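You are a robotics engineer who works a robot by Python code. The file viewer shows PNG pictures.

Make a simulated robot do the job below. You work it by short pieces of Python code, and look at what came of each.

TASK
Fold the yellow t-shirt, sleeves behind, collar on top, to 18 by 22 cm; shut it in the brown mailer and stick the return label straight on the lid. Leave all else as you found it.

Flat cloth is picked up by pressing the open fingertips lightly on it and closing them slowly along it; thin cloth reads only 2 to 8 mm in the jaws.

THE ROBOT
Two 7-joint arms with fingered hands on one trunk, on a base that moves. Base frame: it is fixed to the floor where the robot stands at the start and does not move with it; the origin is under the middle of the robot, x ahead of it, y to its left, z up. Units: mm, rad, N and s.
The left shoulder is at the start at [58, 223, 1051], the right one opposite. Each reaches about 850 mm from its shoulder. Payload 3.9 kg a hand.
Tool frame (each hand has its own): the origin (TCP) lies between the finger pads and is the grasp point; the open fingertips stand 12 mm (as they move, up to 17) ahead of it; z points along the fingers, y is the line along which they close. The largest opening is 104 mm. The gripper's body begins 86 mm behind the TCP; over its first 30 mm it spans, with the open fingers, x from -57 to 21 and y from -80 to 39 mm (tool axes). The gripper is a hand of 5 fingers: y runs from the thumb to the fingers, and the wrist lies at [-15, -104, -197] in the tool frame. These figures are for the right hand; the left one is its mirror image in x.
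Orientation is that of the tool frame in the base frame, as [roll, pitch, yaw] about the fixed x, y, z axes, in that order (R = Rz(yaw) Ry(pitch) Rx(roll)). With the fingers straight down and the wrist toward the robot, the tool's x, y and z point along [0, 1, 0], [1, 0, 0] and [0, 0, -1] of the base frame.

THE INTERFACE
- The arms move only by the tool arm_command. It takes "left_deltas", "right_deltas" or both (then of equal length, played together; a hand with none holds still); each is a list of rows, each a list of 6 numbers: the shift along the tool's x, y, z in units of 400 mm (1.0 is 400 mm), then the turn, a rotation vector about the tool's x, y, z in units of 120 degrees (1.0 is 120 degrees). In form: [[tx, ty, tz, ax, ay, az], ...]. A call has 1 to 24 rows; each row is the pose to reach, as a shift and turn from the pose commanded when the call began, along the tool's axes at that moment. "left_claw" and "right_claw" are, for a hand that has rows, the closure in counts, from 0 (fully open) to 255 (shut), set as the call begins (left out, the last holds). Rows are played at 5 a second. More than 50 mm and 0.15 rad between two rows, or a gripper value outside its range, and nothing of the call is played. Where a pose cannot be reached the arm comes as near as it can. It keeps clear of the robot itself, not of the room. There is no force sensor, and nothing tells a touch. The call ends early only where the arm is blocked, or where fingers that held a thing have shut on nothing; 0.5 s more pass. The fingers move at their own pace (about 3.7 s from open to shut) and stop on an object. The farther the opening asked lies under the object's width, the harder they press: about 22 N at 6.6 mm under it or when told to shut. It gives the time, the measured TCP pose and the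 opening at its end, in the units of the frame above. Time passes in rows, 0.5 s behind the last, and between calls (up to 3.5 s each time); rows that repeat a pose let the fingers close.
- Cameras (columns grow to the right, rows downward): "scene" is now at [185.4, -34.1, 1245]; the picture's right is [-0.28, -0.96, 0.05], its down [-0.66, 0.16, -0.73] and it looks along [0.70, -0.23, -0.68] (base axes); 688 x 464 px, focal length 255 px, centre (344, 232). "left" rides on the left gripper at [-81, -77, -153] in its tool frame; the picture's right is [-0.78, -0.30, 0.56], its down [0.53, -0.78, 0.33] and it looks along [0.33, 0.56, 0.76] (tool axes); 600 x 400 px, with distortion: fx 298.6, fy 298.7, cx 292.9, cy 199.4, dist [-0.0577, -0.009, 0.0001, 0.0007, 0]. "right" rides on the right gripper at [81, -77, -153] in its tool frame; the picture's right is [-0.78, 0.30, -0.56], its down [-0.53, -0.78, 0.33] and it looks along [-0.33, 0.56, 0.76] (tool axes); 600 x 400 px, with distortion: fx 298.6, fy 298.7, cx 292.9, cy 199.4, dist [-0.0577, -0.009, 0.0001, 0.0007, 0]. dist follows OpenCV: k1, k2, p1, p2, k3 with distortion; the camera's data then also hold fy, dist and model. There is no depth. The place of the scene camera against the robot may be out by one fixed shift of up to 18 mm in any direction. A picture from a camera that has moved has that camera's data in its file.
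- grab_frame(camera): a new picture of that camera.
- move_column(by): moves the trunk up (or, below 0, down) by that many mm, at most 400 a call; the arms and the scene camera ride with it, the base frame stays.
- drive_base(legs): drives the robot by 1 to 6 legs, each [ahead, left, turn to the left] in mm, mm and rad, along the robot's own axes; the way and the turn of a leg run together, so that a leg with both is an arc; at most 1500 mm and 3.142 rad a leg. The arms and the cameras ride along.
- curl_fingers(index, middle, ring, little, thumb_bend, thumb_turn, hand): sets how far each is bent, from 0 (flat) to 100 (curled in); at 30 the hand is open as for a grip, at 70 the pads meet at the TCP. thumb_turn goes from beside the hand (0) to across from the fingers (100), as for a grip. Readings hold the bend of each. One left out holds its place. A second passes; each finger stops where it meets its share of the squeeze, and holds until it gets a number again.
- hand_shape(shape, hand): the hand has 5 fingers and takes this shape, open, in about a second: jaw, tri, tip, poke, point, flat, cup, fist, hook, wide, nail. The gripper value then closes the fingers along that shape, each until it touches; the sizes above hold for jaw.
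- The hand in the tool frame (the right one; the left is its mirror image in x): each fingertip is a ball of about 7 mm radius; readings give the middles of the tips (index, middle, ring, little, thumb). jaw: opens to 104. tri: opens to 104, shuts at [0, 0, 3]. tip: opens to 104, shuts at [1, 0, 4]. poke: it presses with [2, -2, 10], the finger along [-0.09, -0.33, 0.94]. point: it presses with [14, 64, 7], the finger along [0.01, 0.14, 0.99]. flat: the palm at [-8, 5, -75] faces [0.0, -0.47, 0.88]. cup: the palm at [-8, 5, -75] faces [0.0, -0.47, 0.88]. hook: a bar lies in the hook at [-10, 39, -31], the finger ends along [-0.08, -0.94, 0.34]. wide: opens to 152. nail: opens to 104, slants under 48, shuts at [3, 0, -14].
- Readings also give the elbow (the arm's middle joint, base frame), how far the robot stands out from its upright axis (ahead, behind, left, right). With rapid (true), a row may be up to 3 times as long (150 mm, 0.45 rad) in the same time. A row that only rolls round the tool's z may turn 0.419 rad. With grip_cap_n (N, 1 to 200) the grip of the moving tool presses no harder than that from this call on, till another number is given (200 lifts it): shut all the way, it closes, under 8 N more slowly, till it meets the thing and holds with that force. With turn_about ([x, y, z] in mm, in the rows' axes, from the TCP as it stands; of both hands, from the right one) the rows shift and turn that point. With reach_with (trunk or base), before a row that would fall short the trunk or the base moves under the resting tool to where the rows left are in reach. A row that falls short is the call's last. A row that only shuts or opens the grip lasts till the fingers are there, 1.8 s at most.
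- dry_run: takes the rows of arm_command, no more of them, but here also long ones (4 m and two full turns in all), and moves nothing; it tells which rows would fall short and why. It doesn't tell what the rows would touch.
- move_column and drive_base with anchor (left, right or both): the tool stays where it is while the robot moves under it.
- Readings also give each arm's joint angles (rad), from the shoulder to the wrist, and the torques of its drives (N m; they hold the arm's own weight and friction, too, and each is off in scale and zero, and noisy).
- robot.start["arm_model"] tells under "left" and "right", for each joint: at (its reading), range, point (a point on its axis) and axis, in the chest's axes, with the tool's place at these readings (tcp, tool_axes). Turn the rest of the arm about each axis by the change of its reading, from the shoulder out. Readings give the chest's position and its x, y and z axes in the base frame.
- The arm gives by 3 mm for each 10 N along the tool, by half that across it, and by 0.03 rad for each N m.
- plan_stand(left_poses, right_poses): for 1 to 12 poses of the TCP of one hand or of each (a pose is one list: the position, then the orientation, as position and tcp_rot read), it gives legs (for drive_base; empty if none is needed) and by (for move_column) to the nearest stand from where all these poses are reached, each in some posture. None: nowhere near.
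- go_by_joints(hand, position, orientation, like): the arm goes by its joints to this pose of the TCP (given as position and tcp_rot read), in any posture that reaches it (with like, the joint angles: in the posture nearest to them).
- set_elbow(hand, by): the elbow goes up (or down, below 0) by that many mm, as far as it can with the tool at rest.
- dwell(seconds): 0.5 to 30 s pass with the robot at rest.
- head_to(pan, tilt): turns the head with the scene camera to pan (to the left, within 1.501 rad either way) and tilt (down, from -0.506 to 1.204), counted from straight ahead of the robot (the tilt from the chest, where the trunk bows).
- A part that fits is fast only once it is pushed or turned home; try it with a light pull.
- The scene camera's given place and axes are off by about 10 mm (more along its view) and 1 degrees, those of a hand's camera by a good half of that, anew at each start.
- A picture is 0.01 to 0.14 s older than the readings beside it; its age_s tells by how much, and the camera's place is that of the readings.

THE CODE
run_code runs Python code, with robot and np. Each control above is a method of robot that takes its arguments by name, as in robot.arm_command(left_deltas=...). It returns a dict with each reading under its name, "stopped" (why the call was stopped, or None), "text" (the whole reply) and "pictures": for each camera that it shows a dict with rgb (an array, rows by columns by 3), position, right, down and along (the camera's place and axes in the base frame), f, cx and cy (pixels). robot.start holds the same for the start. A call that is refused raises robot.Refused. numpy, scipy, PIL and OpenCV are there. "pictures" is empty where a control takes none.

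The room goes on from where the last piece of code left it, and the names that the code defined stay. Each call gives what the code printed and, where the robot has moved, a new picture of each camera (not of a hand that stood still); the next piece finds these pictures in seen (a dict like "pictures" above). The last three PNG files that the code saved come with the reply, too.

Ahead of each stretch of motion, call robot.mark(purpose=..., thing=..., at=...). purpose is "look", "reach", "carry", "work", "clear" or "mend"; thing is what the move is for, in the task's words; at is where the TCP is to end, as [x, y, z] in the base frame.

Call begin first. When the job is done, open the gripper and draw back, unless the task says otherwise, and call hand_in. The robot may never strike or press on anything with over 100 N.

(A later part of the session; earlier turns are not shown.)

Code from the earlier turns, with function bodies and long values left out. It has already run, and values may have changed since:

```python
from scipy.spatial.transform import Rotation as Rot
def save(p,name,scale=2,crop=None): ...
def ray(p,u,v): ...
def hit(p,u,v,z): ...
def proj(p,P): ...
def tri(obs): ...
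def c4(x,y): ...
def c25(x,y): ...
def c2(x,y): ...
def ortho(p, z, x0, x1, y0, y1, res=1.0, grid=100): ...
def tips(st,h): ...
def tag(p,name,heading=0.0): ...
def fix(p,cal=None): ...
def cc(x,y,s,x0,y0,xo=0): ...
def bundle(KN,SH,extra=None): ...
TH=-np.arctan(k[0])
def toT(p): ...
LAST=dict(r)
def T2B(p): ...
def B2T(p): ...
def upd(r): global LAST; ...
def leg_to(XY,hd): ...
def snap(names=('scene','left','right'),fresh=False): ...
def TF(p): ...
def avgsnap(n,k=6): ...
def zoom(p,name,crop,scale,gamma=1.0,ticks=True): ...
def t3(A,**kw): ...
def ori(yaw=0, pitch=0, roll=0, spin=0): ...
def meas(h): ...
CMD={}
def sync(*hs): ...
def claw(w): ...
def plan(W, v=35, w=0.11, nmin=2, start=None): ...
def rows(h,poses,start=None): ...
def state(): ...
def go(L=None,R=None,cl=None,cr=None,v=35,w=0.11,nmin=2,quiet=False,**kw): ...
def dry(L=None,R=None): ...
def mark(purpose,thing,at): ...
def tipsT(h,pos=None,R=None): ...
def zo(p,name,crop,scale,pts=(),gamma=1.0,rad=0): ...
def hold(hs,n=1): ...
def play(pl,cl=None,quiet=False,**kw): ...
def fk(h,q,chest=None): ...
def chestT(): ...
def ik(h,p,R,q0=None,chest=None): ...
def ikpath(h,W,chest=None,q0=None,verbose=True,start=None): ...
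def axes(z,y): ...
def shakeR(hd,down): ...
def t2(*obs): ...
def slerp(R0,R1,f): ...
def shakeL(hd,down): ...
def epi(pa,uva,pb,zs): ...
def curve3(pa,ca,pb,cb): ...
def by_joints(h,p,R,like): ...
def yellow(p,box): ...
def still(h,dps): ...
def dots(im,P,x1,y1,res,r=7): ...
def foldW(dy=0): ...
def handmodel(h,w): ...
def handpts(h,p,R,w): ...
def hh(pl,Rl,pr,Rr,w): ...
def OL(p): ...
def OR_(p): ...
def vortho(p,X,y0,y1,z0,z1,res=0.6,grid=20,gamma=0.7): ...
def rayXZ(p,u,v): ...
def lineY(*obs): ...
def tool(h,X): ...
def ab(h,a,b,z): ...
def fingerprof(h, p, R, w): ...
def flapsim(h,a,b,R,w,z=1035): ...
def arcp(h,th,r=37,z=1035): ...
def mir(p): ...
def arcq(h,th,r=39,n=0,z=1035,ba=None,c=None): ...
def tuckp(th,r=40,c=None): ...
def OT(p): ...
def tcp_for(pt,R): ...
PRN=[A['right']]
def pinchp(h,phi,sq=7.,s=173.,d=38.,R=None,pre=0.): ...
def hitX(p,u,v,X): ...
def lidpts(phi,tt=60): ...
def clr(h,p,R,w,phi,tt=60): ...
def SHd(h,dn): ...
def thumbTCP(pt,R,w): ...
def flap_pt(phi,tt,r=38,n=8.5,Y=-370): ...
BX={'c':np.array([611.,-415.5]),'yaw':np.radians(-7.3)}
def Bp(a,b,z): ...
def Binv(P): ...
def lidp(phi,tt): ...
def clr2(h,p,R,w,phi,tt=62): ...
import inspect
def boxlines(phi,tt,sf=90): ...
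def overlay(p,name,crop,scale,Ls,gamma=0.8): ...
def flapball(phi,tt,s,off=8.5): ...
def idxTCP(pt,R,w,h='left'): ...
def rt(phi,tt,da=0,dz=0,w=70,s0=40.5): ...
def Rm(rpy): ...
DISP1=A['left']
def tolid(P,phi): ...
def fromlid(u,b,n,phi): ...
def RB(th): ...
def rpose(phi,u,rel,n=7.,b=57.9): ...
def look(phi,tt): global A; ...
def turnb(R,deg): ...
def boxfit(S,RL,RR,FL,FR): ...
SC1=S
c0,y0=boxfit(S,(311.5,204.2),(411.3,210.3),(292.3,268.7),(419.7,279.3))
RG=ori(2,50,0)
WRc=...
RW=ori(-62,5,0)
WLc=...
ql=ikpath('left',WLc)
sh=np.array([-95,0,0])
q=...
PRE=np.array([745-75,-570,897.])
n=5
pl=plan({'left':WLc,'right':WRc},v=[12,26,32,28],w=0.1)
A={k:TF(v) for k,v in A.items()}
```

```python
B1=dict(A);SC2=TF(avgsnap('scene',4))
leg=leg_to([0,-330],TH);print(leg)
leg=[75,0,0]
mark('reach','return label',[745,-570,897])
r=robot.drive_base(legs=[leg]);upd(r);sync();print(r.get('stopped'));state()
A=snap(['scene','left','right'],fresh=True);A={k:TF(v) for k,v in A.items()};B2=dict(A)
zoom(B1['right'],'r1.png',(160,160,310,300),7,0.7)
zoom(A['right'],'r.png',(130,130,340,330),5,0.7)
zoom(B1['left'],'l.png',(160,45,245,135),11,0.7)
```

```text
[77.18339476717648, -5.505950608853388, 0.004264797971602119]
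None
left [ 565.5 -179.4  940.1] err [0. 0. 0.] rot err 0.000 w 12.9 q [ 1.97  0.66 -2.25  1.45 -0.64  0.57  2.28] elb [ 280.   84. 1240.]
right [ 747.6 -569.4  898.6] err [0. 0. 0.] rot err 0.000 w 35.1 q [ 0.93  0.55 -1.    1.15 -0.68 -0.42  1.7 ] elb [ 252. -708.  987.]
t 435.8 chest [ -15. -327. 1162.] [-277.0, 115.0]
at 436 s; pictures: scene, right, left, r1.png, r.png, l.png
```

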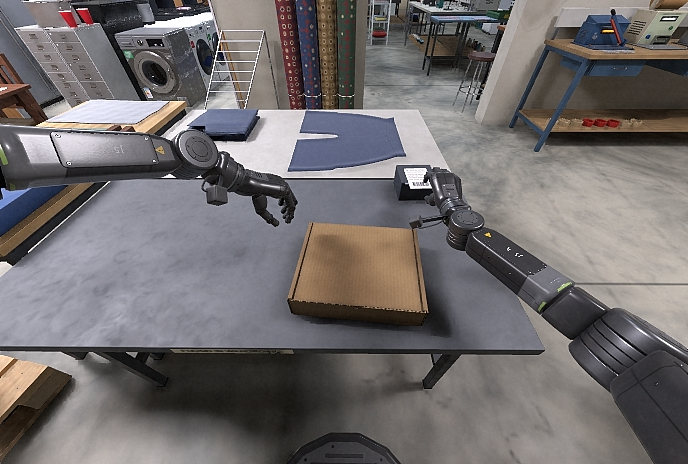

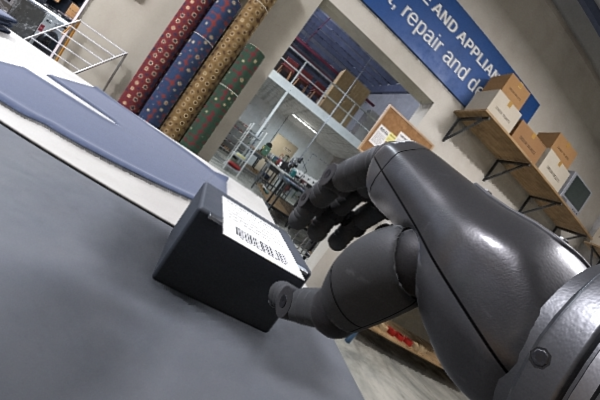

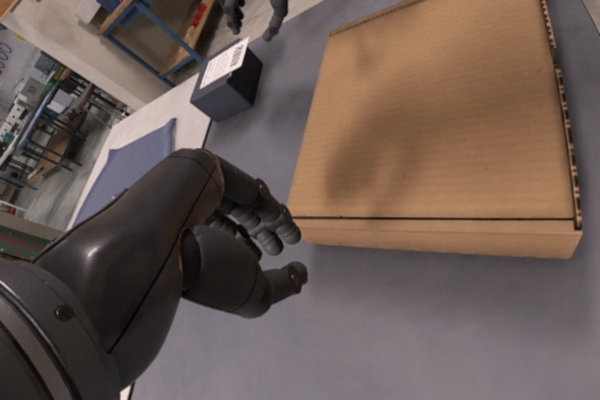

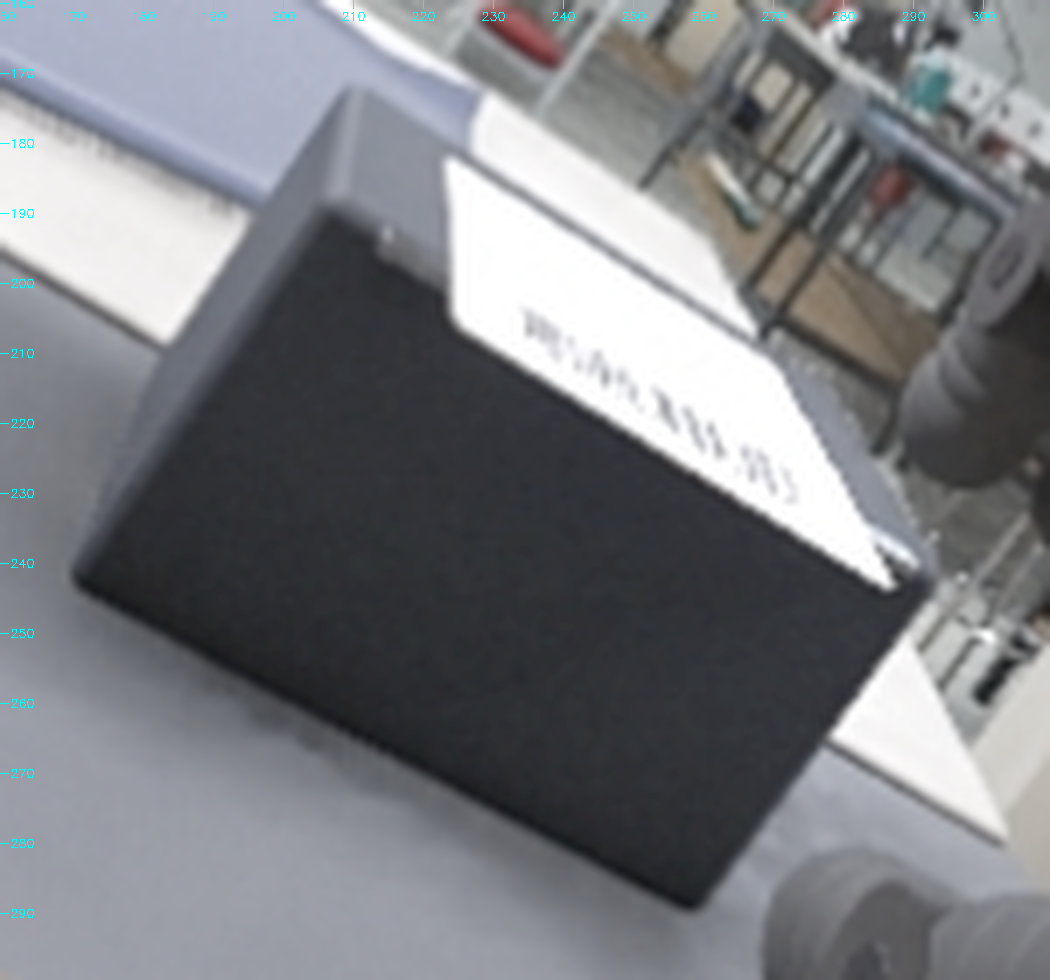

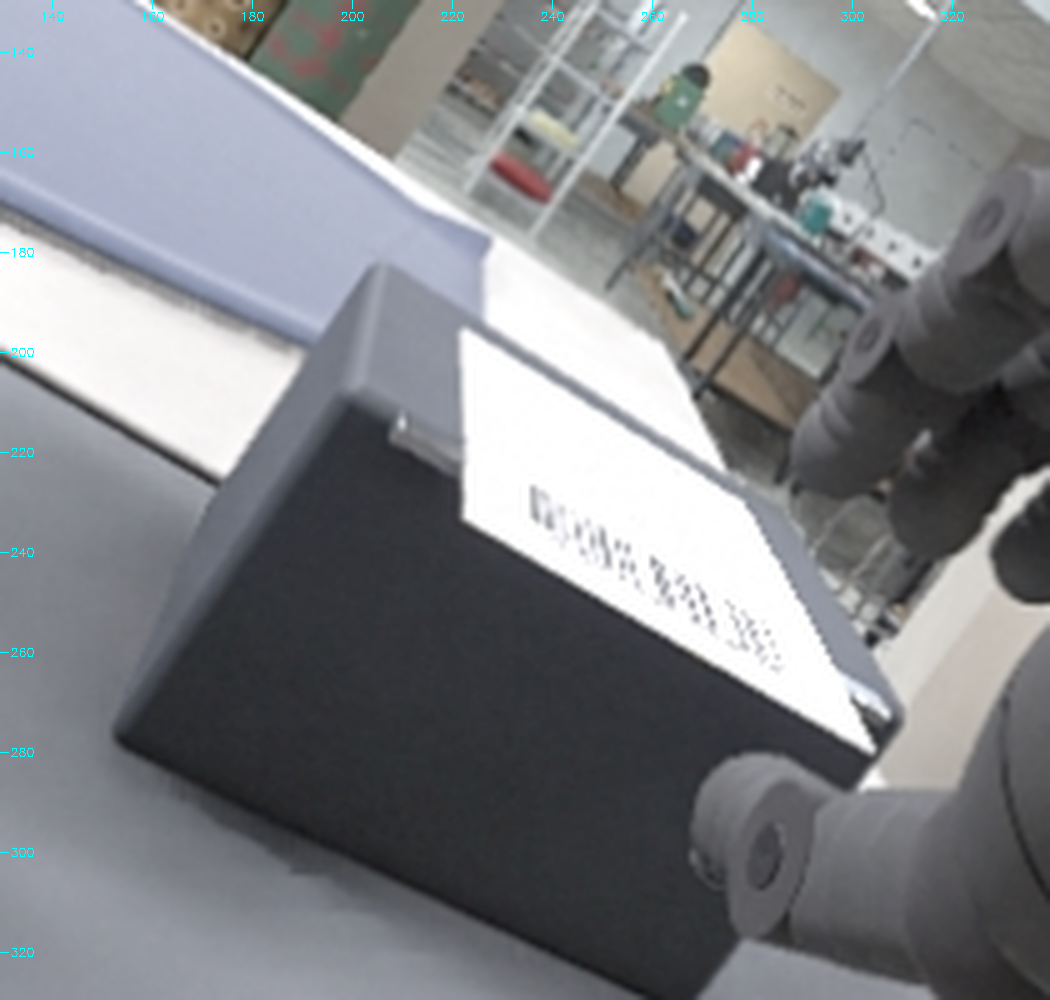

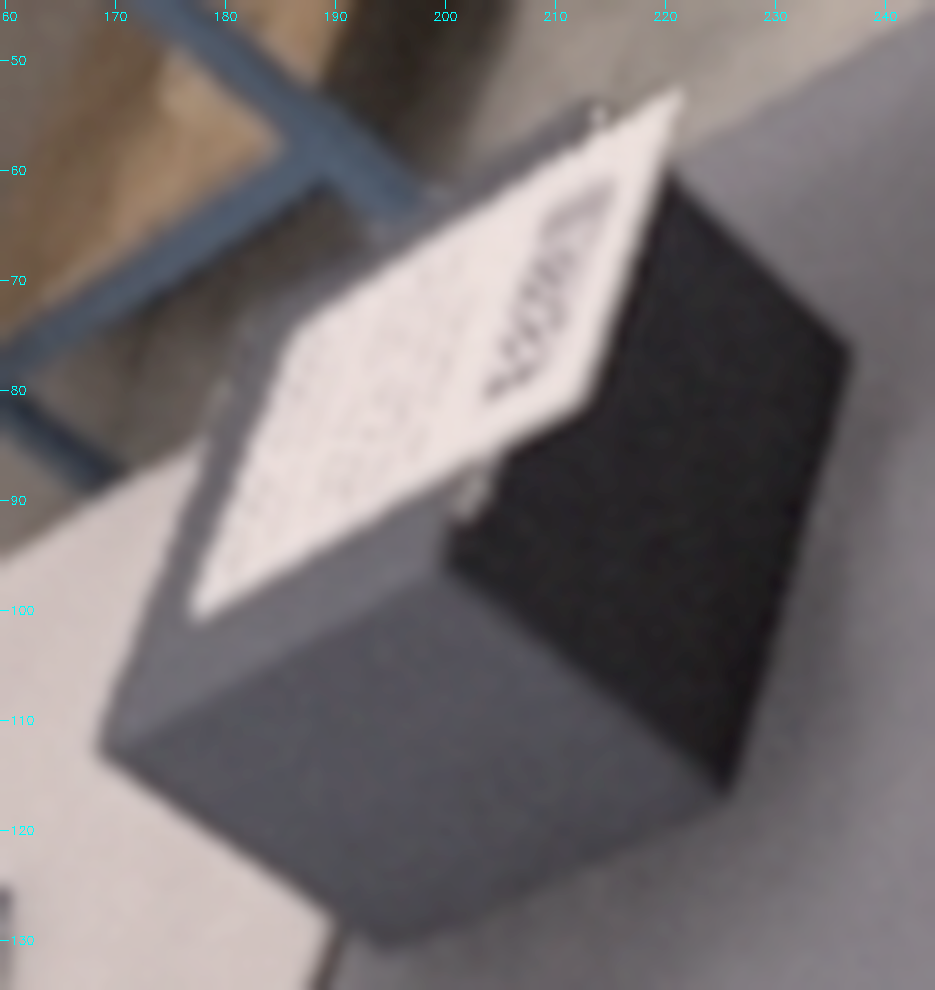

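```python
obs={'NL':[(B2['right'],222,233),(B1['right'],224,206),(B1['left'],212.8,81.3),(DISP1,282.5,41.3),(SC1,405.4,174.4)],
 'NR':[(B2['right'],305.3,280.3),(B1['right'],288,244),(B1['left'],221.8,52),(SC1,428.8,174.4),(PRN[0],323.7,264)],
 'FL':[(B2['right'],221.5,194.5),(B1['right'],222.7,181.7),(B1['left'],176.7,101.3),(DISP1,232.8,65.3),(SC1,399.3,156.5)],
 'FR':[(B2['right'],278.7,229.5),(B1['right'],269.3,210.5),(B1['left'],185.7,74.3),(DISP1,250,27.5),(SC1,421,156.5),(PRN[0],291.8,243.3)],
 'bar left':[(B2['right'],207.5,216.5),(B1['right'],213.5,196),(B1['left'],202.5,92),(DISP1,268,55)],
 'base FL':[(B2['right'],152,277),(B1['right'],169.5,242.5),(B1['left'],226,117.3),(DISP1,296.3,93.3),(SC1,395,186.4)]}
LAB={}
for k,o in obs.items():
    X,e=tri(o);LAB[k]=X;print(k,X.round(1),e,'| right only:',tri(o[:2])[0].round(1),'| r+l:',tri([o[0],o[2]])[0].round(1))
d=(LAB['FL']+LAB['FR']-LAB['NL']-LAB['NR'])/2;e=(LAB['NL']+LAB['FL']-LAB['NR']-LAB['FR'])/2
print(d,e,np.degrees(np.arctan2(d[1],d[0])),np.degrees(np.arctan2(-e[0],e[1])))
tp=tipsT('right');print(proj(B2['right'],tp).round(1))
```

```text
NL [ 784.7 -530.1  874.9] [0.5, 0.5, 1.4, 1.4, 2.2] | right only: [ 791.4 -530.9  873.2] | r+l: [ 782.2 -529.3  875.6]
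NR [ 784.  -606.5  876.8] [1.1, 1.0, 0.7, 1.7, 1.1] | right only: [ 786.9 -606.8  875.8] | r+l: [ 780.7 -603.5  878.2]
FL [ 899.2 -526.5  877. ] [0.3, 1.5, 1.6, 0.7, 2.7] | right only: [ 906.6 -526.6  875. ] | r+l: [ 896.1 -526.   877.4]
FR [ 901.  -603.4  878. ] [0.7, 2.8, 1.5, 0.5, 2.5, 1.5] | right only: [ 878.8 -594.8  881.3] | r+l: [ 899.6 -602.6  878.9]
bar left [ 811.1 -518.2  872.2] [0.7, 0.5, 0.5, 0.8] | right only: [ 828.4 -519.9  868.1] | r+l: [ 811.2 -517.8  872.7]
base FL [ 817.1 -509.2  803.4] [0.4, 1.0, 0.9, 1.4, 3.1] | right only: [ 821.3 -508.9  800.9] | r+l: [ 815.6 -508.7  803.8]
[115.75   3.36   1.61] [-0.55 76.65 -1.4 ] 1.664848529091711 0.41431796911423113
[[296.9 219.4]
 [315.6 231.3]
 [337.1 240.5]
 [364.7 245. ]
 [280.  295.2]]
at 436 s; pictures: none, as the robot has not moved
```

```python
RG=ori(1.3,50,0)
G=np.array([800,-568.5,879.])-3.5*RG[:,2]+[-0.8,-0.8,-0.8]
mark('reach','return label',G)
go(R=[((768,-569.3,882),RG),(G,RG)],cr=claw(28),v=11)
A=snap(['scene','left','right'],fresh=True);A={k:TF(v) for k,v in A.items()}
print(tipsT('right').round(1))
zoom(A['right'],'r.png',(170,160,400,350),4.6,0.7)
zoom(A['left'],'l.png',(180,0,290,125),8,0.7)
```

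```text
left [ 566.  -179.1  939.8] err [ 0.5  0.3 -0.3] rot err 0.000 w 12.9 q [ 1.97  0.66 -2.25  1.44 -0.63  0.57  2.28] elb [ 280.   84. 1240.]
right [ 797.1 -569.3  879.7] err [ 0.5  0.1 -0.7] rot err 0.001 w 28.1 q [ 0.98  0.32 -0.81  0.73 -1.18 -0.22  2.01] elb [ 284. -641.  985.]
t 437.9 chest [ -15. -326. 1162.] [-277.0, 115.0]
[[ 813.6 -562.9  893.9]
 [ 814.1 -580.4  894. ]
 [ 811.5 -595.5  896.5]
 [ 804.1 -611.3  905.6]
 [ 786.  -569.2  862. ]]
at 438 s; pictures: scene, right, r.png, l.png
```

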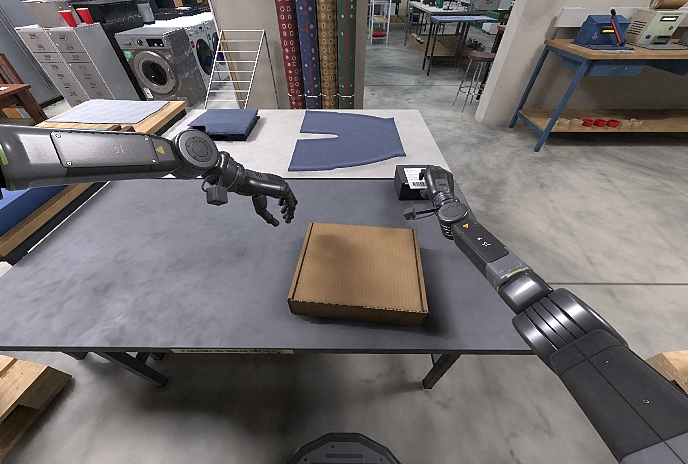

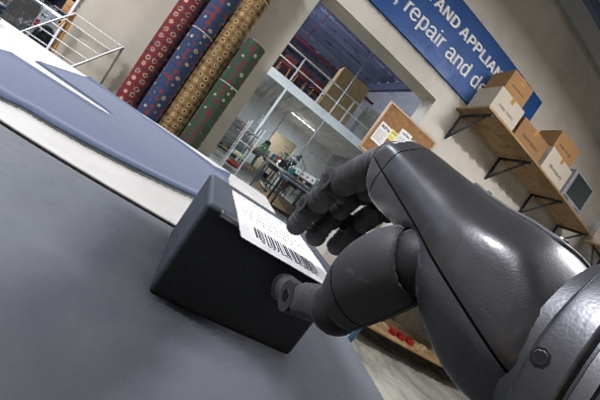

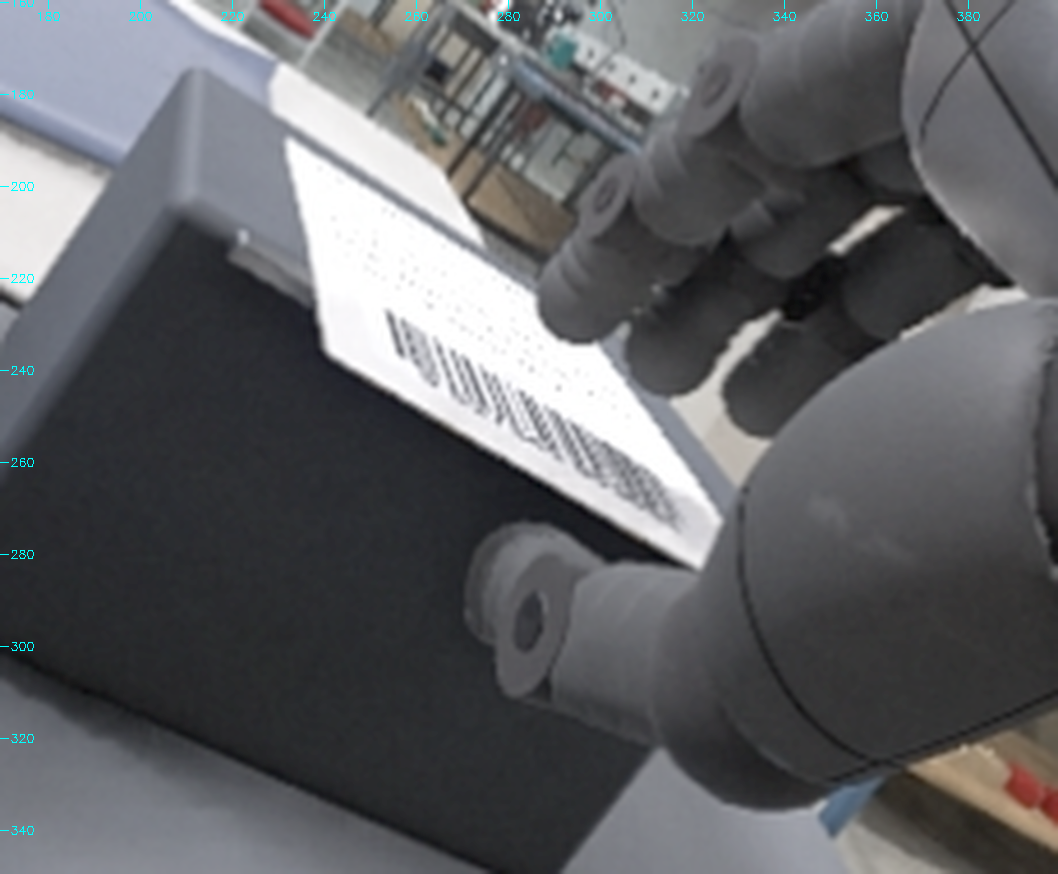

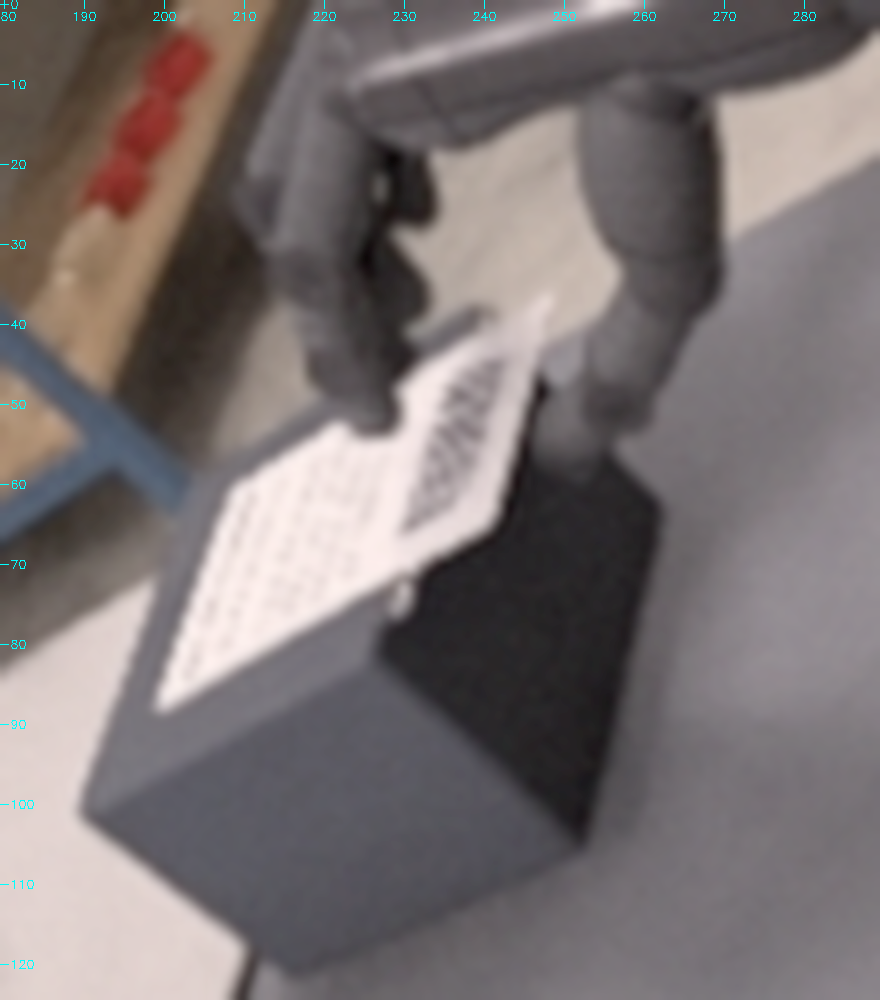

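```python
tp=tipsT('right')
print(proj(A['left'],tp).round(1),proj(A['right'],tp).round(1))
print('NL',t3(A,right=(240.3,236.3),left=(241.5,65)))
print('thumb',t3(A,right=(281,284),left=(250.7,54)),'index',t3(A,right=(296,224.5),left=(225.5,50)))
print('NL right only',tri([(A['right'],240.3,236.3),(B2['right'],222,233),(B1['right'],224,206)]))
print('bar',t3(A,right=(220,215),left=(229.5,76)))
```

```text
[[226.1  51.4]
 [228.2  44.9]
 [230.2  37.6]
 [231.5  26.3]
 [249.9  55.5]] [[295.3 223.6]
 [315.  236.3]
 [334.7 245.5]
 [363.2 250.1]
 [282.7 286.4]]
NL (array([ 781.3, -529. ,  876.1]), [0.3, 0.3])
thumb (array([ 778. , -563.6,  866.1]), [0.5, 0.5]) index (array([ 814.1, -564.5,  894.6]), [1.2, 1.2])
NL right only (array([ 787.2 , -530.33,  874.47]), [0.3, 0.2, 0.5])
bar (array([ 809.3, -518.1,  874. ]), [0.6, 0.6])
at 438 s; pictures: none, as the robot has not moved
```

```python
mark('reach','return label',G)
try: play(hold(['right'],2),{'right':255})
except RuntimeError: sync()
A=snap(['scene','left','right'],fresh=True);A={k:TF(v) for k,v in A.items()}
print(tipsT('right').round(1),LAST['right_fingertips'])
zoom(A['right'],'r.png',(170,160,400,350),4.6,0.7)
zoom(A['left'],'l.png',(180,0,290,125),8,0.7)
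```

```text
left [ 565.7 -179.   939.6] err [ 0.3  0.4 -0.5] rot err 0.000 w 12.9 q [ 1.96  0.66 -2.24  1.44 -0.63  0.57  2.28] elb [ 281.   83. 1240.]
right [ 797.4 -569.4  885.5] err [ 0.9 -0.1  5.1] rot err 0.014 w 0.0 q [ 0.99  0.32 -0.81  0.74 -1.19 -0.22  2.01] elb [ 283. -642.  986.]
t 439.8 chest [ -16. -326. 1162.] [-277.0, 115.0]
[[ 804.6 -562.3  886.5]
 [ 803.1 -579.8  887.5]
 [ 801.7 -596.8  886.2]
 [ 789.9 -611.6  893.6]
 [ 795.6 -569.5  879.6]] [[7.0, 5.5, 5.0], [-10.5, 5.0, 3.0], [-27.4, 2.7, 2.5], [-42.0, 0.7, -11.5], [0.0, -5.7, 2.3]]
at 440 s; pictures: scene, right, r.png, l.png
```

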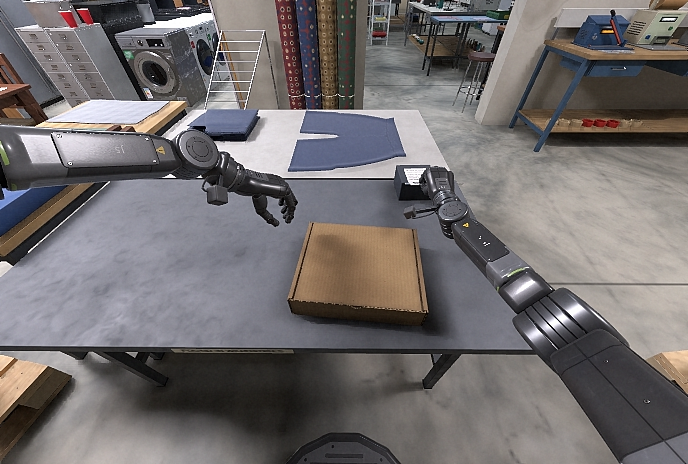

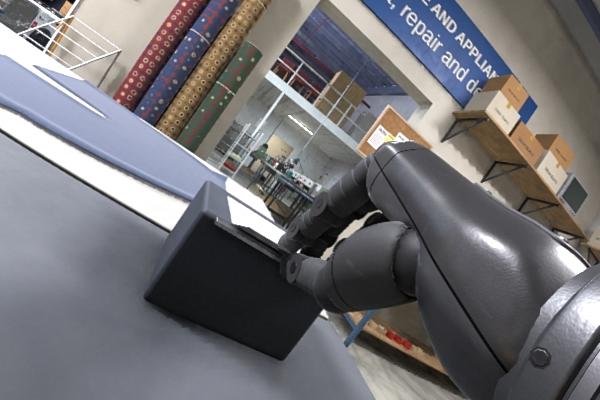

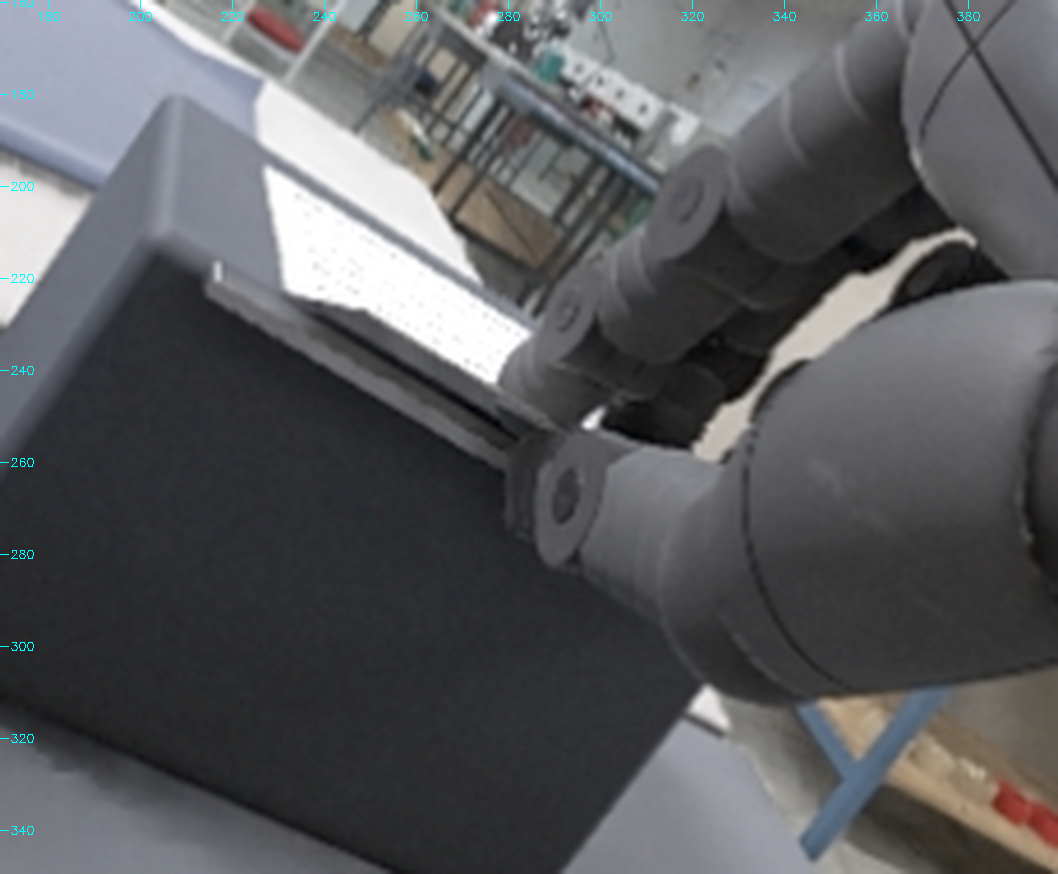

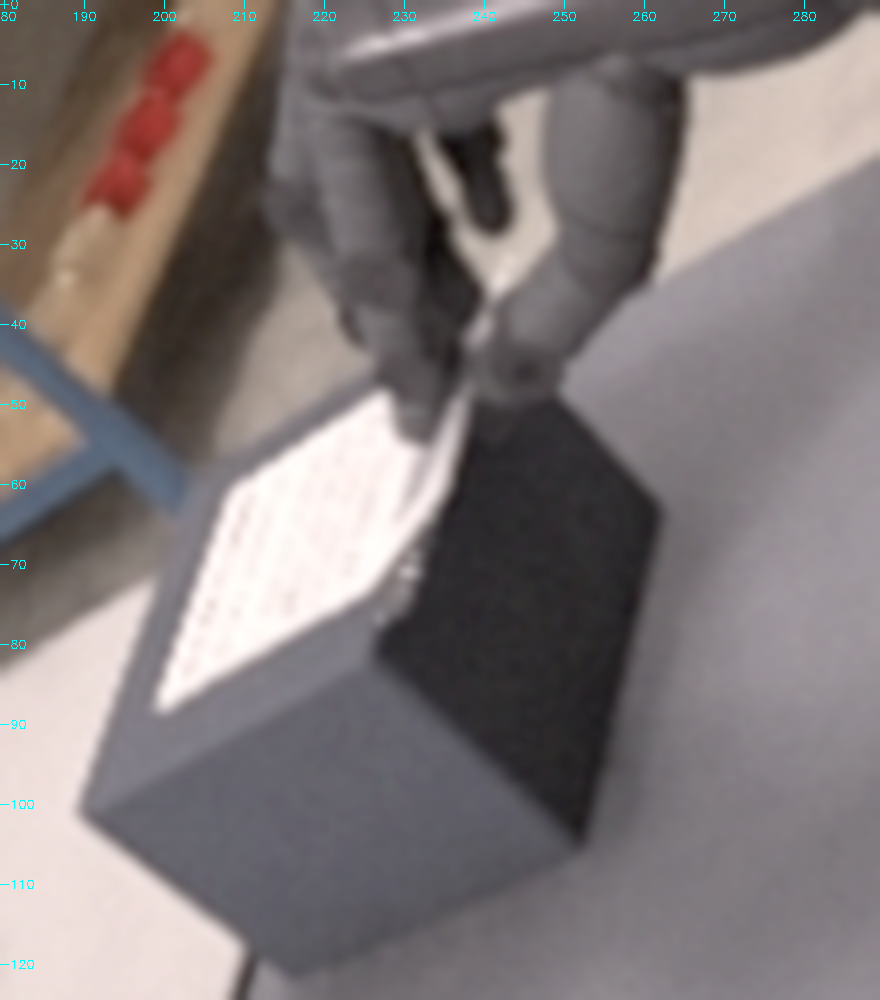

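```python
def tcpc(c,R=None): 
    R=RG if R is None else R
    return np.array(c,float)-3.5*R[:,2]+[-0.8,-0.8,-0.8]
W=[(tcpc([807,-568.4,895]),RG),(tcpc([820,-568.1,925]),RG),(tcpc([832,-567.8,955]),RG),(tcpc([830,-567.8,985]),RG)]
mark('work','return label',W[-1][0])
ikpath('right',W)
try: go(R=W,v=[6,8,8,10])
except RuntimeError: sync()
A=snap(['scene','left','right'],fresh=True);A={k:TF(v) for k,v in A.items()}
print(tipsT('right').round(1),LAST['right_fingertips'])
zoom(A['right'],'r.png',(80,140,400,400),3.4,0.7)
zoom(A['left'],'l.png',(140,0,290,135),7,0.7)
zoom(A['scene'],'s.png',(380,130,480,215),9,0.7)
```

```text
right [ 804. -569.  896.] err 0.0 q [ 1.    0.3  -0.73  0.7  -1.14 -0.17  1.9 ] margin 0.66 j4 elb [ 289. -632.  990.] wr [ 641. -588.  940.]
right [ 817. -569.  926.] err 0.0 q [ 1.09  0.31 -0.82  0.67 -0.91 -0.18  1.75] margin 0.64 j4 elb [ 301. -634. 1012.] wr [ 654. -588.  970.]
right [ 829. -569.  956.] err 0.0 q [ 1.17  0.31 -0.92  0.64 -0.72 -0.18  1.66] margin 0.60 j4 elb [ 313. -634. 1036.] wr [ 666. -587. 1000.]
right [ 827. -569.  986.] err 0.0 q [ 1.24  0.38 -1.09  0.74 -0.44 -0.26  1.54] margin 0.70 j4 elb [ 314. -655. 1056.] wr [ 664. -587. 1030.]
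left [ 566.  -179.1  939.6] err [ 0.5  0.3 -0.5] rot err 0.000 w 12.9 q [ 1.97  0.66 -2.25  1.44 -0.63  0.57  2.28] elb [ 280.   84. 1240.]
right [ 826.8 -569.6  985.8] err [ 0.3 -1.  -0.6] rot err 0.001 w 0.0 q [ 1.25  0.4  -1.14  0.77 -0.43 -0.28  1.58] elb [ 313. -662. 1058.]
t 443.5 chest [ -14. -326. 1162.] [-277.0, 115.0]
[[ 831.5 -562.3  984.9]
 [ 834.3 -580.   989.6]
 [ 823.5 -596.9  984. ]
 [ 819.4 -611.8  993.8]
 [ 825.  -570.5  980. ]] [[7.2, 2.4, 4.3], [-10.6, 7.6, 3.1], [-27.2, -3.9, -1.8], [-42.0, 0.7, -11.5], [-0.8, -5.6, 2.3]]
at 444 s; pictures: scene, right, r.png, l.png, s.png
```

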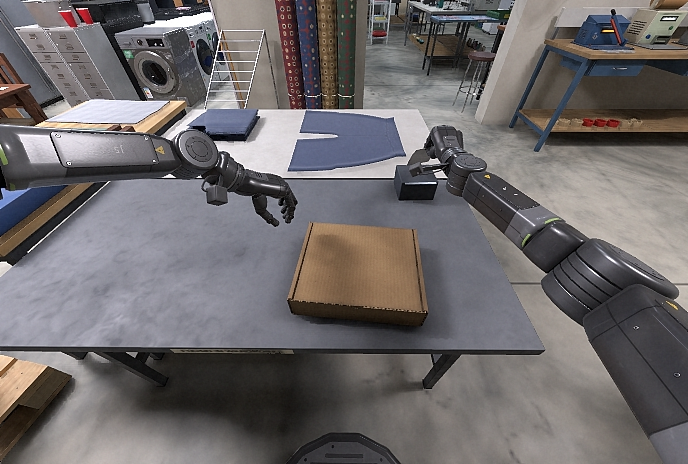

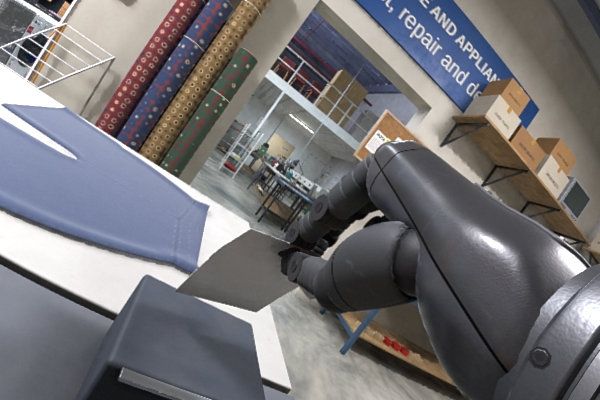

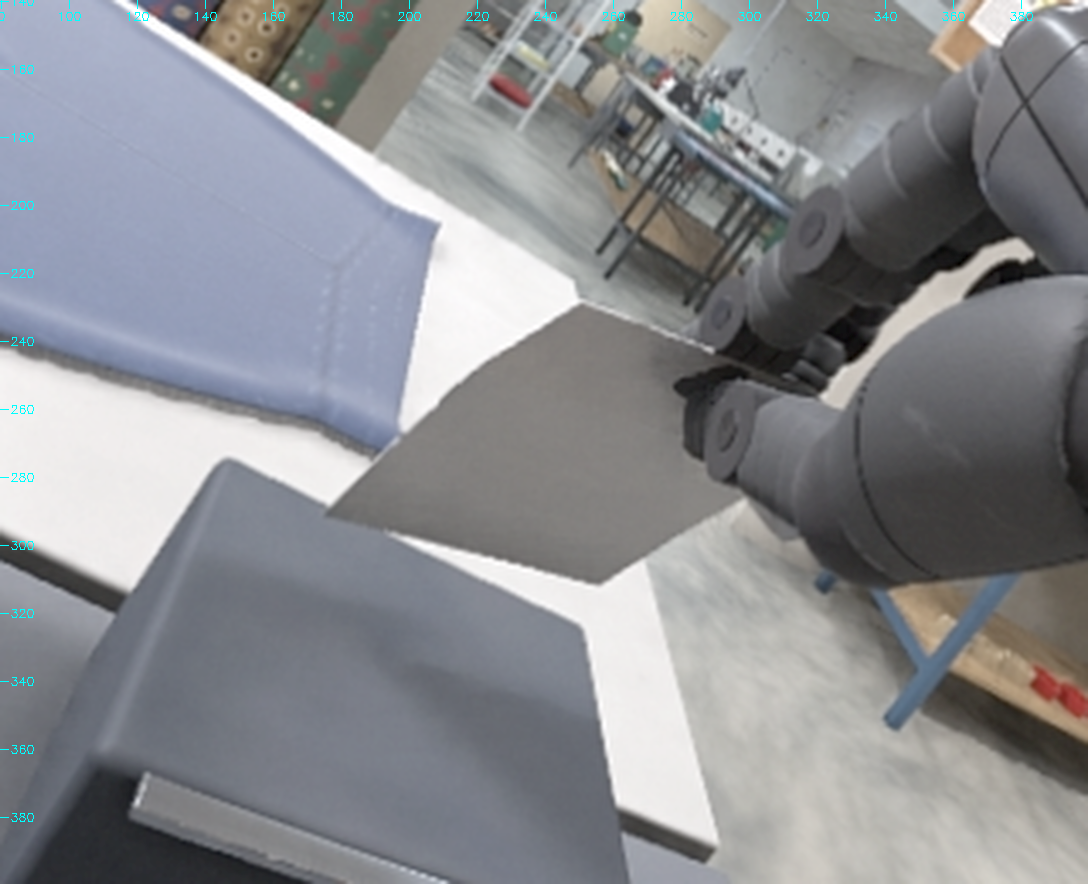

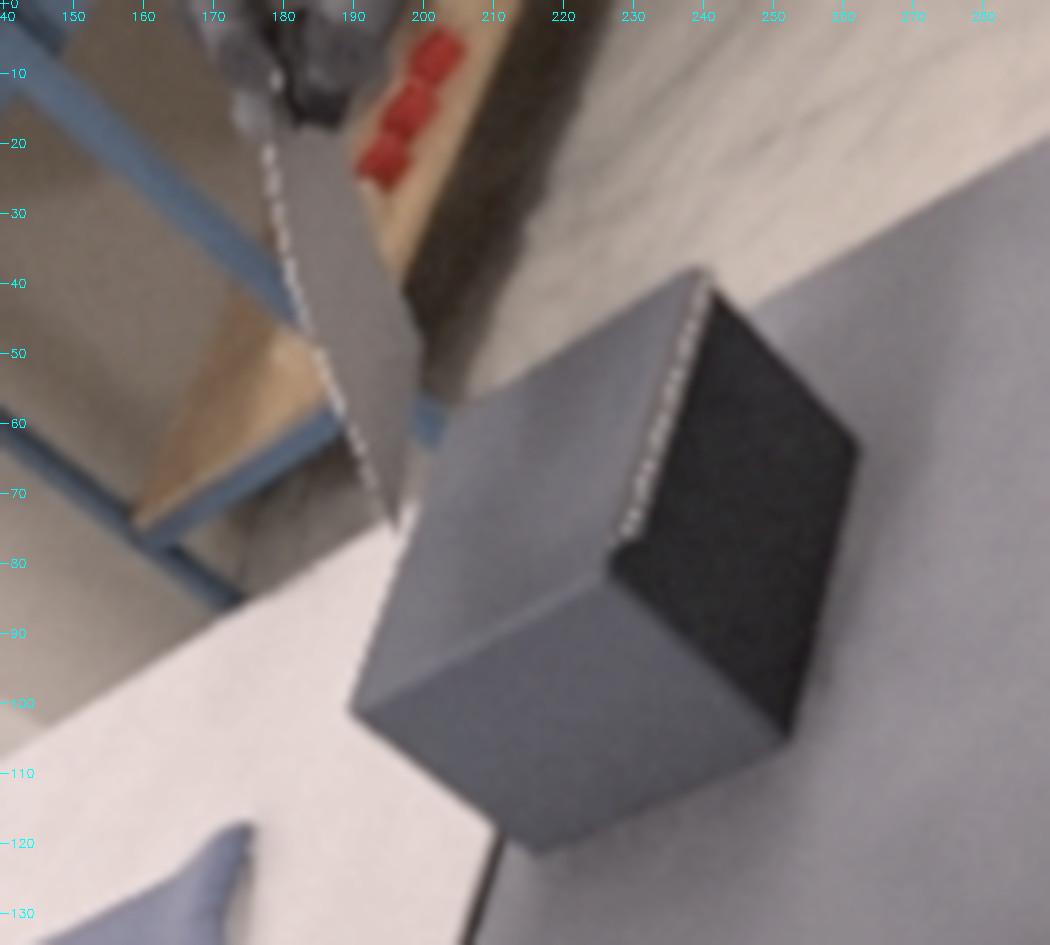

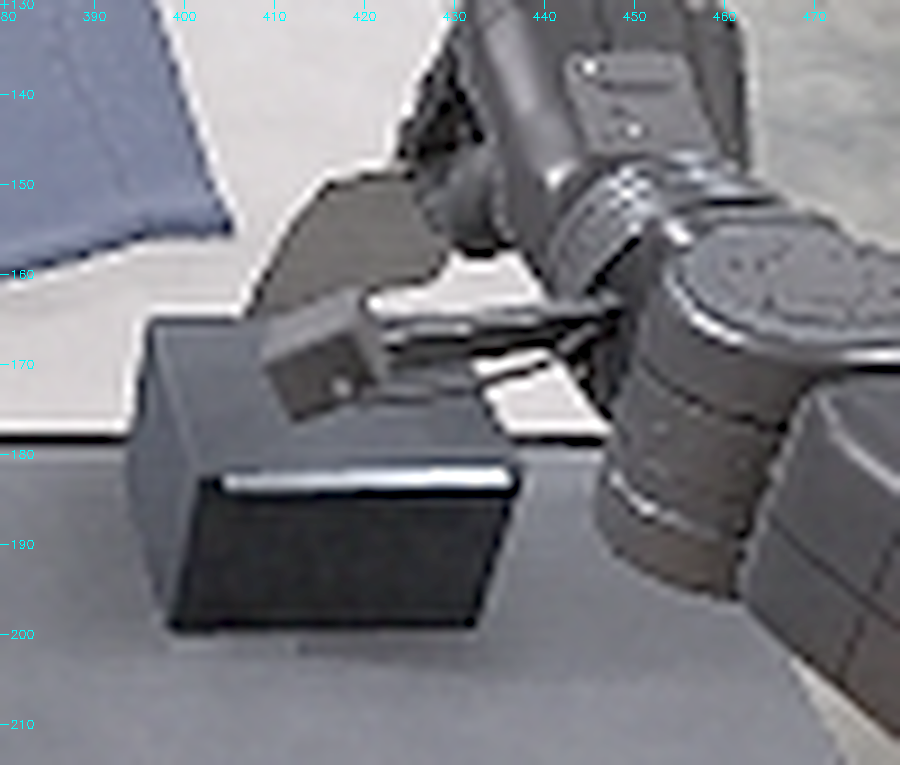

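```python
H1=dict(A)
FLp,e1=t3(A,right=(175.5,291.5),left=(196,76));FRp,e2=t3(A,right=(256,311.5),left=(200,50));NLp,e3=t3(A,right=(250,227.5),left=(177.7,19),scene=(416,149.5))
print(FLp,e1,FRp,e2,NLp,e3,t3(A,right=(250,227.5),scene=(416,149.5)))
print('far edge',FLp-FRp,np.linalg.norm(FLp-FRp),'side',FLp-NLp,np.linalg.norm(FLp-NLp))
p,R=meas('right');print(((np.array([FLp,FRp,NLp])-p)@R).round(1))
zoom(TF(avgsnap('right',4)),'r.png',(230,200,350,310),9,0.55)
```

```text
[ 877.5 -529.1  899.7] [0.5, 0.5] [ 892.8 -601.9  906.2] [0.9, 0.9] [ 809.2 -531.5  990.7] [1.6, 0.5, 1.4] (array([ 818. , -533.7,  987.4]), [0.9, 0.9])
far edge [-15.3  72.8  -6.5] 74.67382406171518 side [ 68.3   2.4 -91. ] 113.80531622028909
[[ 39.4 -32.7  94.9]
 [-33.7 -19.1 101.2]
 [ 38.5  -7.  -16. ]]
at 444 s; pictures: r.png
```

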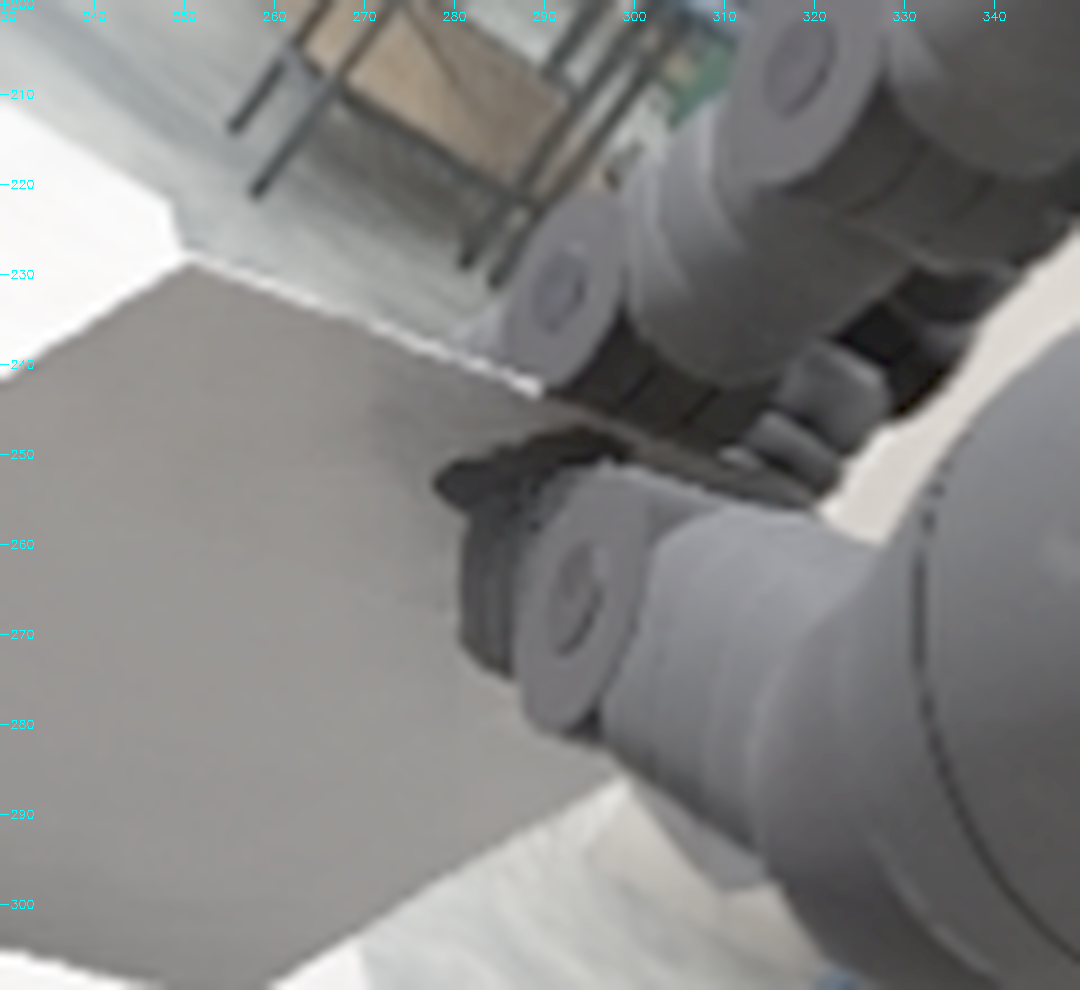

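```python
S=TF(avgsnap('scene',6));SC3=S
zoom(S,'s.png',(275,210,440,330),6,0.7)
p,R=meas('right');LT=(np.array([FLp,FRp,NLp])-p)@R
wv=LT[0]-LT[1];wv/=np.linalg.norm(wv);print(wv)
def labelR(wv,yaw,pitch):
    # hand orientation that puts tool-frame width axis wv on the lid's b axis
    ax=np.cross(wv,[1,0,0]);ang=np.arcsin(np.linalg.norm(ax));C=Rot.from_rotvec(ax/np.linalg.norm(ax)*ang).as_matrix()
    return ori(yaw,pitch,0)@C
RLb=labelR(wv,np.degrees(y0),50);print(RLb@wv,RLb@((LT[0]+LT[1])/2),RLb@(LT[0]-LT[2]))
P2,r2,_=fingerprof('right',[0,0,0],RLb,0);print('lowest',(P2[:,2]-r2).min(),(np.array(LAST['right_fingertips'])@RLb.T).round(1))
```

```text
[ 0.98 -0.18 -0.08]
[0.09 1.   0.  ] [ 58.31  -6.22 -82.75] [ 67.44 -10.08 -91.12]
lowest -14.72034805142942 [[  6.6   5.7  -0.3]
 [  4.  -12.5   2.8]
 [-11.1 -24.8  -4.1]
 [-19.6 -38.6   4.3]
 [ -1.9   0.2  -5.8]]
at 444 s; pictures: s.png
```

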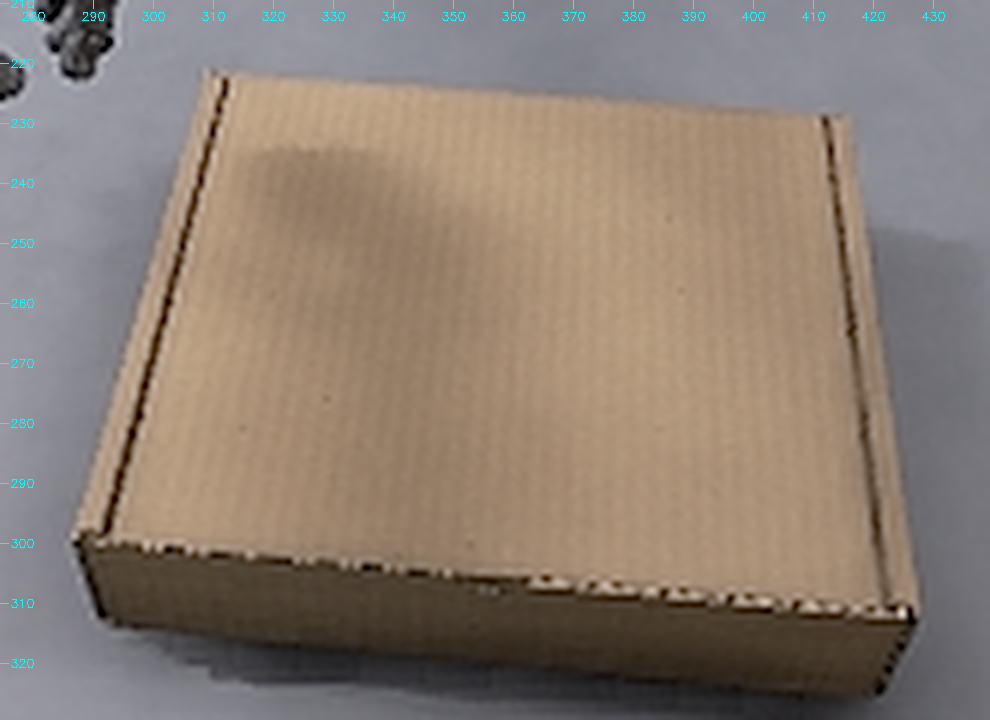

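```python
c0,y0=boxfit(SC3,(308.8,221),(416.3,228.7),(286.3,298.3),(427.7,312))
Lc=B2['left']
print('left cam',[hit(Lc,*uv,863).round(1) for uv in [(581.5,231),(329.5,33)]])
for a_,b_ in [((300,217.7),(572,219))]:
    P,Q=hit(Lc,*a_,863),hit(Lc,*b_,863);print(P.round(1),Q.round(1),np.degrees(np.arctan2(*(P-Q)[[1,0]])))
BX['c']=c0+120*np.array([np.cos(y0),np.sin(y0)]);BX['yaw']=y0
av=Bp(1,0,0)-Bp(0,0,0);bv=Bp(0,1,0)-Bp(0,0,0)
RLb=labelR(wv,np.degrees(y0),50)
FE=Bp(-120+57.5,0,862)    # far edge's place
fm=RLb@((LT[0]+LT[1])/2)
HOV=FE-fm+[0,0,20];print(FE,HOV)
RP=ori(-90+np.degrees(y0),0,0)
for Rp_,nm in [(ori(-95,0,0),'95'),(ori(-80,0,0),'80'),(ori(-65,0,0),'65')]:
    pr=Bp(-120-57.5+17,0,881);pl_=Bp(-120+38,0,873)
    print(nm,hh(pl_,Rp_,pr,RLb,20),hh(pl_+[0,70,30],Rp_,HOV,RLb,20));ikpath('left',[(pl_+[0,70,40],Rp_),(pl_,Rp_),(pl_-av*75,Rp_)])
ikpath('right',[((760,-530,995),slerp(RG,RLb,0.3)),(HOV+[40,-25,15],RLb),(HOV,RLb),(pr,RLb)])
```

```text
[[647.5, -230.0], [618.8, -522.2], [406.9, -207.7], [377.8, -498.9]] centre [ 512.8 -364.7] yaw -5.5 [-5.4 -5.7] size 242.0 293.0
left cam [array([ 402.4, -209. ,  863. ]), array([ 613.9, -516.9,  863. ])]
[ 618.3 -238.4  863. ] [ 406.  -217.2  863. ] -5.700732792272084
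[ 569.99 -370.25  862.  ] [ 511.7  -363.86  964.75]
95 (47, np.int64(1), np.int64(8)) (17, np.int64(5), np.int64(0))
left [ 551. -298.  913.] err 0.0 q [ 1.6   0.35 -1.71  1.09 -0.95  1.08  2.04] margin 0.75 j2 elb [ 339.   -9. 1150.] wr [ 572. -229. 1066.]
left [ 551. -368.  873.] err 0.0 q [ 1.49  0.16 -1.65  0.93 -1.05  1.04  2.07] margin 0.56 j2 elb [ 348.  -70. 1118.] wr [ 572. -299. 1026.]
left [ 476. -361.  873.] err 0.0 q [ 1.56  0.35 -1.77  1.4  -1.12  0.84  2.32] margin 0.68 j7 elb [ 339.  -11. 1138.] wr [ 497. -291. 1026.]
80 (43, np.int64(35), np.int64(0)) (19, np.int64(6), np.int64(0))
left [ 551. -298.  913.] err 0.0 q [ 1.69  0.41 -1.86  1.26 -0.97  0.83  2.35] margin 0.65 j7 elb [ 332.   10. 1176.] wr [ 553. -226. 1066.]
left [ 551. -368.  873.] err 0.0 q [ 1.61  0.22 -1.87  1.13 -1.01  0.76  2.4 ] margin 0.61 j7 elb [ 348.  -49. 1151.] wr [ 553. -296. 1026.]
left [ 476. -361.  873.] err 0.0 q [ 1.82  0.29 -2.16  1.53 -0.95  0.47  2.58] margin 0.41 j3 elb [ 339.  -24. 1213.] wr [ 478. -288. 1026.]
65 (34, np.int64(35), np.int64(0)) (24, np.int64(6), np.int64(0))
left [ 551. -298.  913.] err 0.1 q [ 1.9   0.37 -2.19  1.4  -0.87  0.52  2.64] margin 0.36 j7 elb [ 327.    1. 1233.] wr [ 534. -227. 1066.]
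left [ 551. -368.  873.] err 0.1 q [ 1.84  0.15 -2.27  1.28 -0.78  0.41  2.66] margin 0.29 j3 elb [ 346.  -69. 1219.] wr [ 534. -297. 1026.]
left [ 476. -361.  873.] err 0.1 q [ 2.07  0.08 -2.53  1.64 -0.38  0.1   2.49] margin 0.03 j3 elb [ 326.  -87. 1289.] wr [ 459. -290. 1026.]
right [ 760. -530.  995.] err 0.0 q [ 1.16  0.52 -1.14  1.26 -0.31 -0.71  1.47] margin 0.93 j2 elb [ 288. -698. 1037.] wr [ 596. -535. 1038.]
right [ 552. -389.  980.] err 0.0 q [ 0.6   0.15 -0.88  1.91 -0.83 -1.43  1.11] margin 0.55 j2 elb [ 204. -581.  889.] wr [ 390. -362. 1023.]
right [ 512. -364.  965.] err 0.0 q [ 0.46  0.05 -0.9   1.96 -0.98 -1.42  1.07] margin 0.46 j2 elb [ 165. -552.  865.] wr [ 350. -337. 1008.]
right [ 472. -361.  881.] err 0.0 q [ 0.26  0.1  -0.96  1.89 -1.17 -1.34  1.28] margin 0.50 j2 elb [ 103. -565.  843.] wr [ 311. -334.  925.]
at 444 s; pictures: none, as the robot has not moved
```

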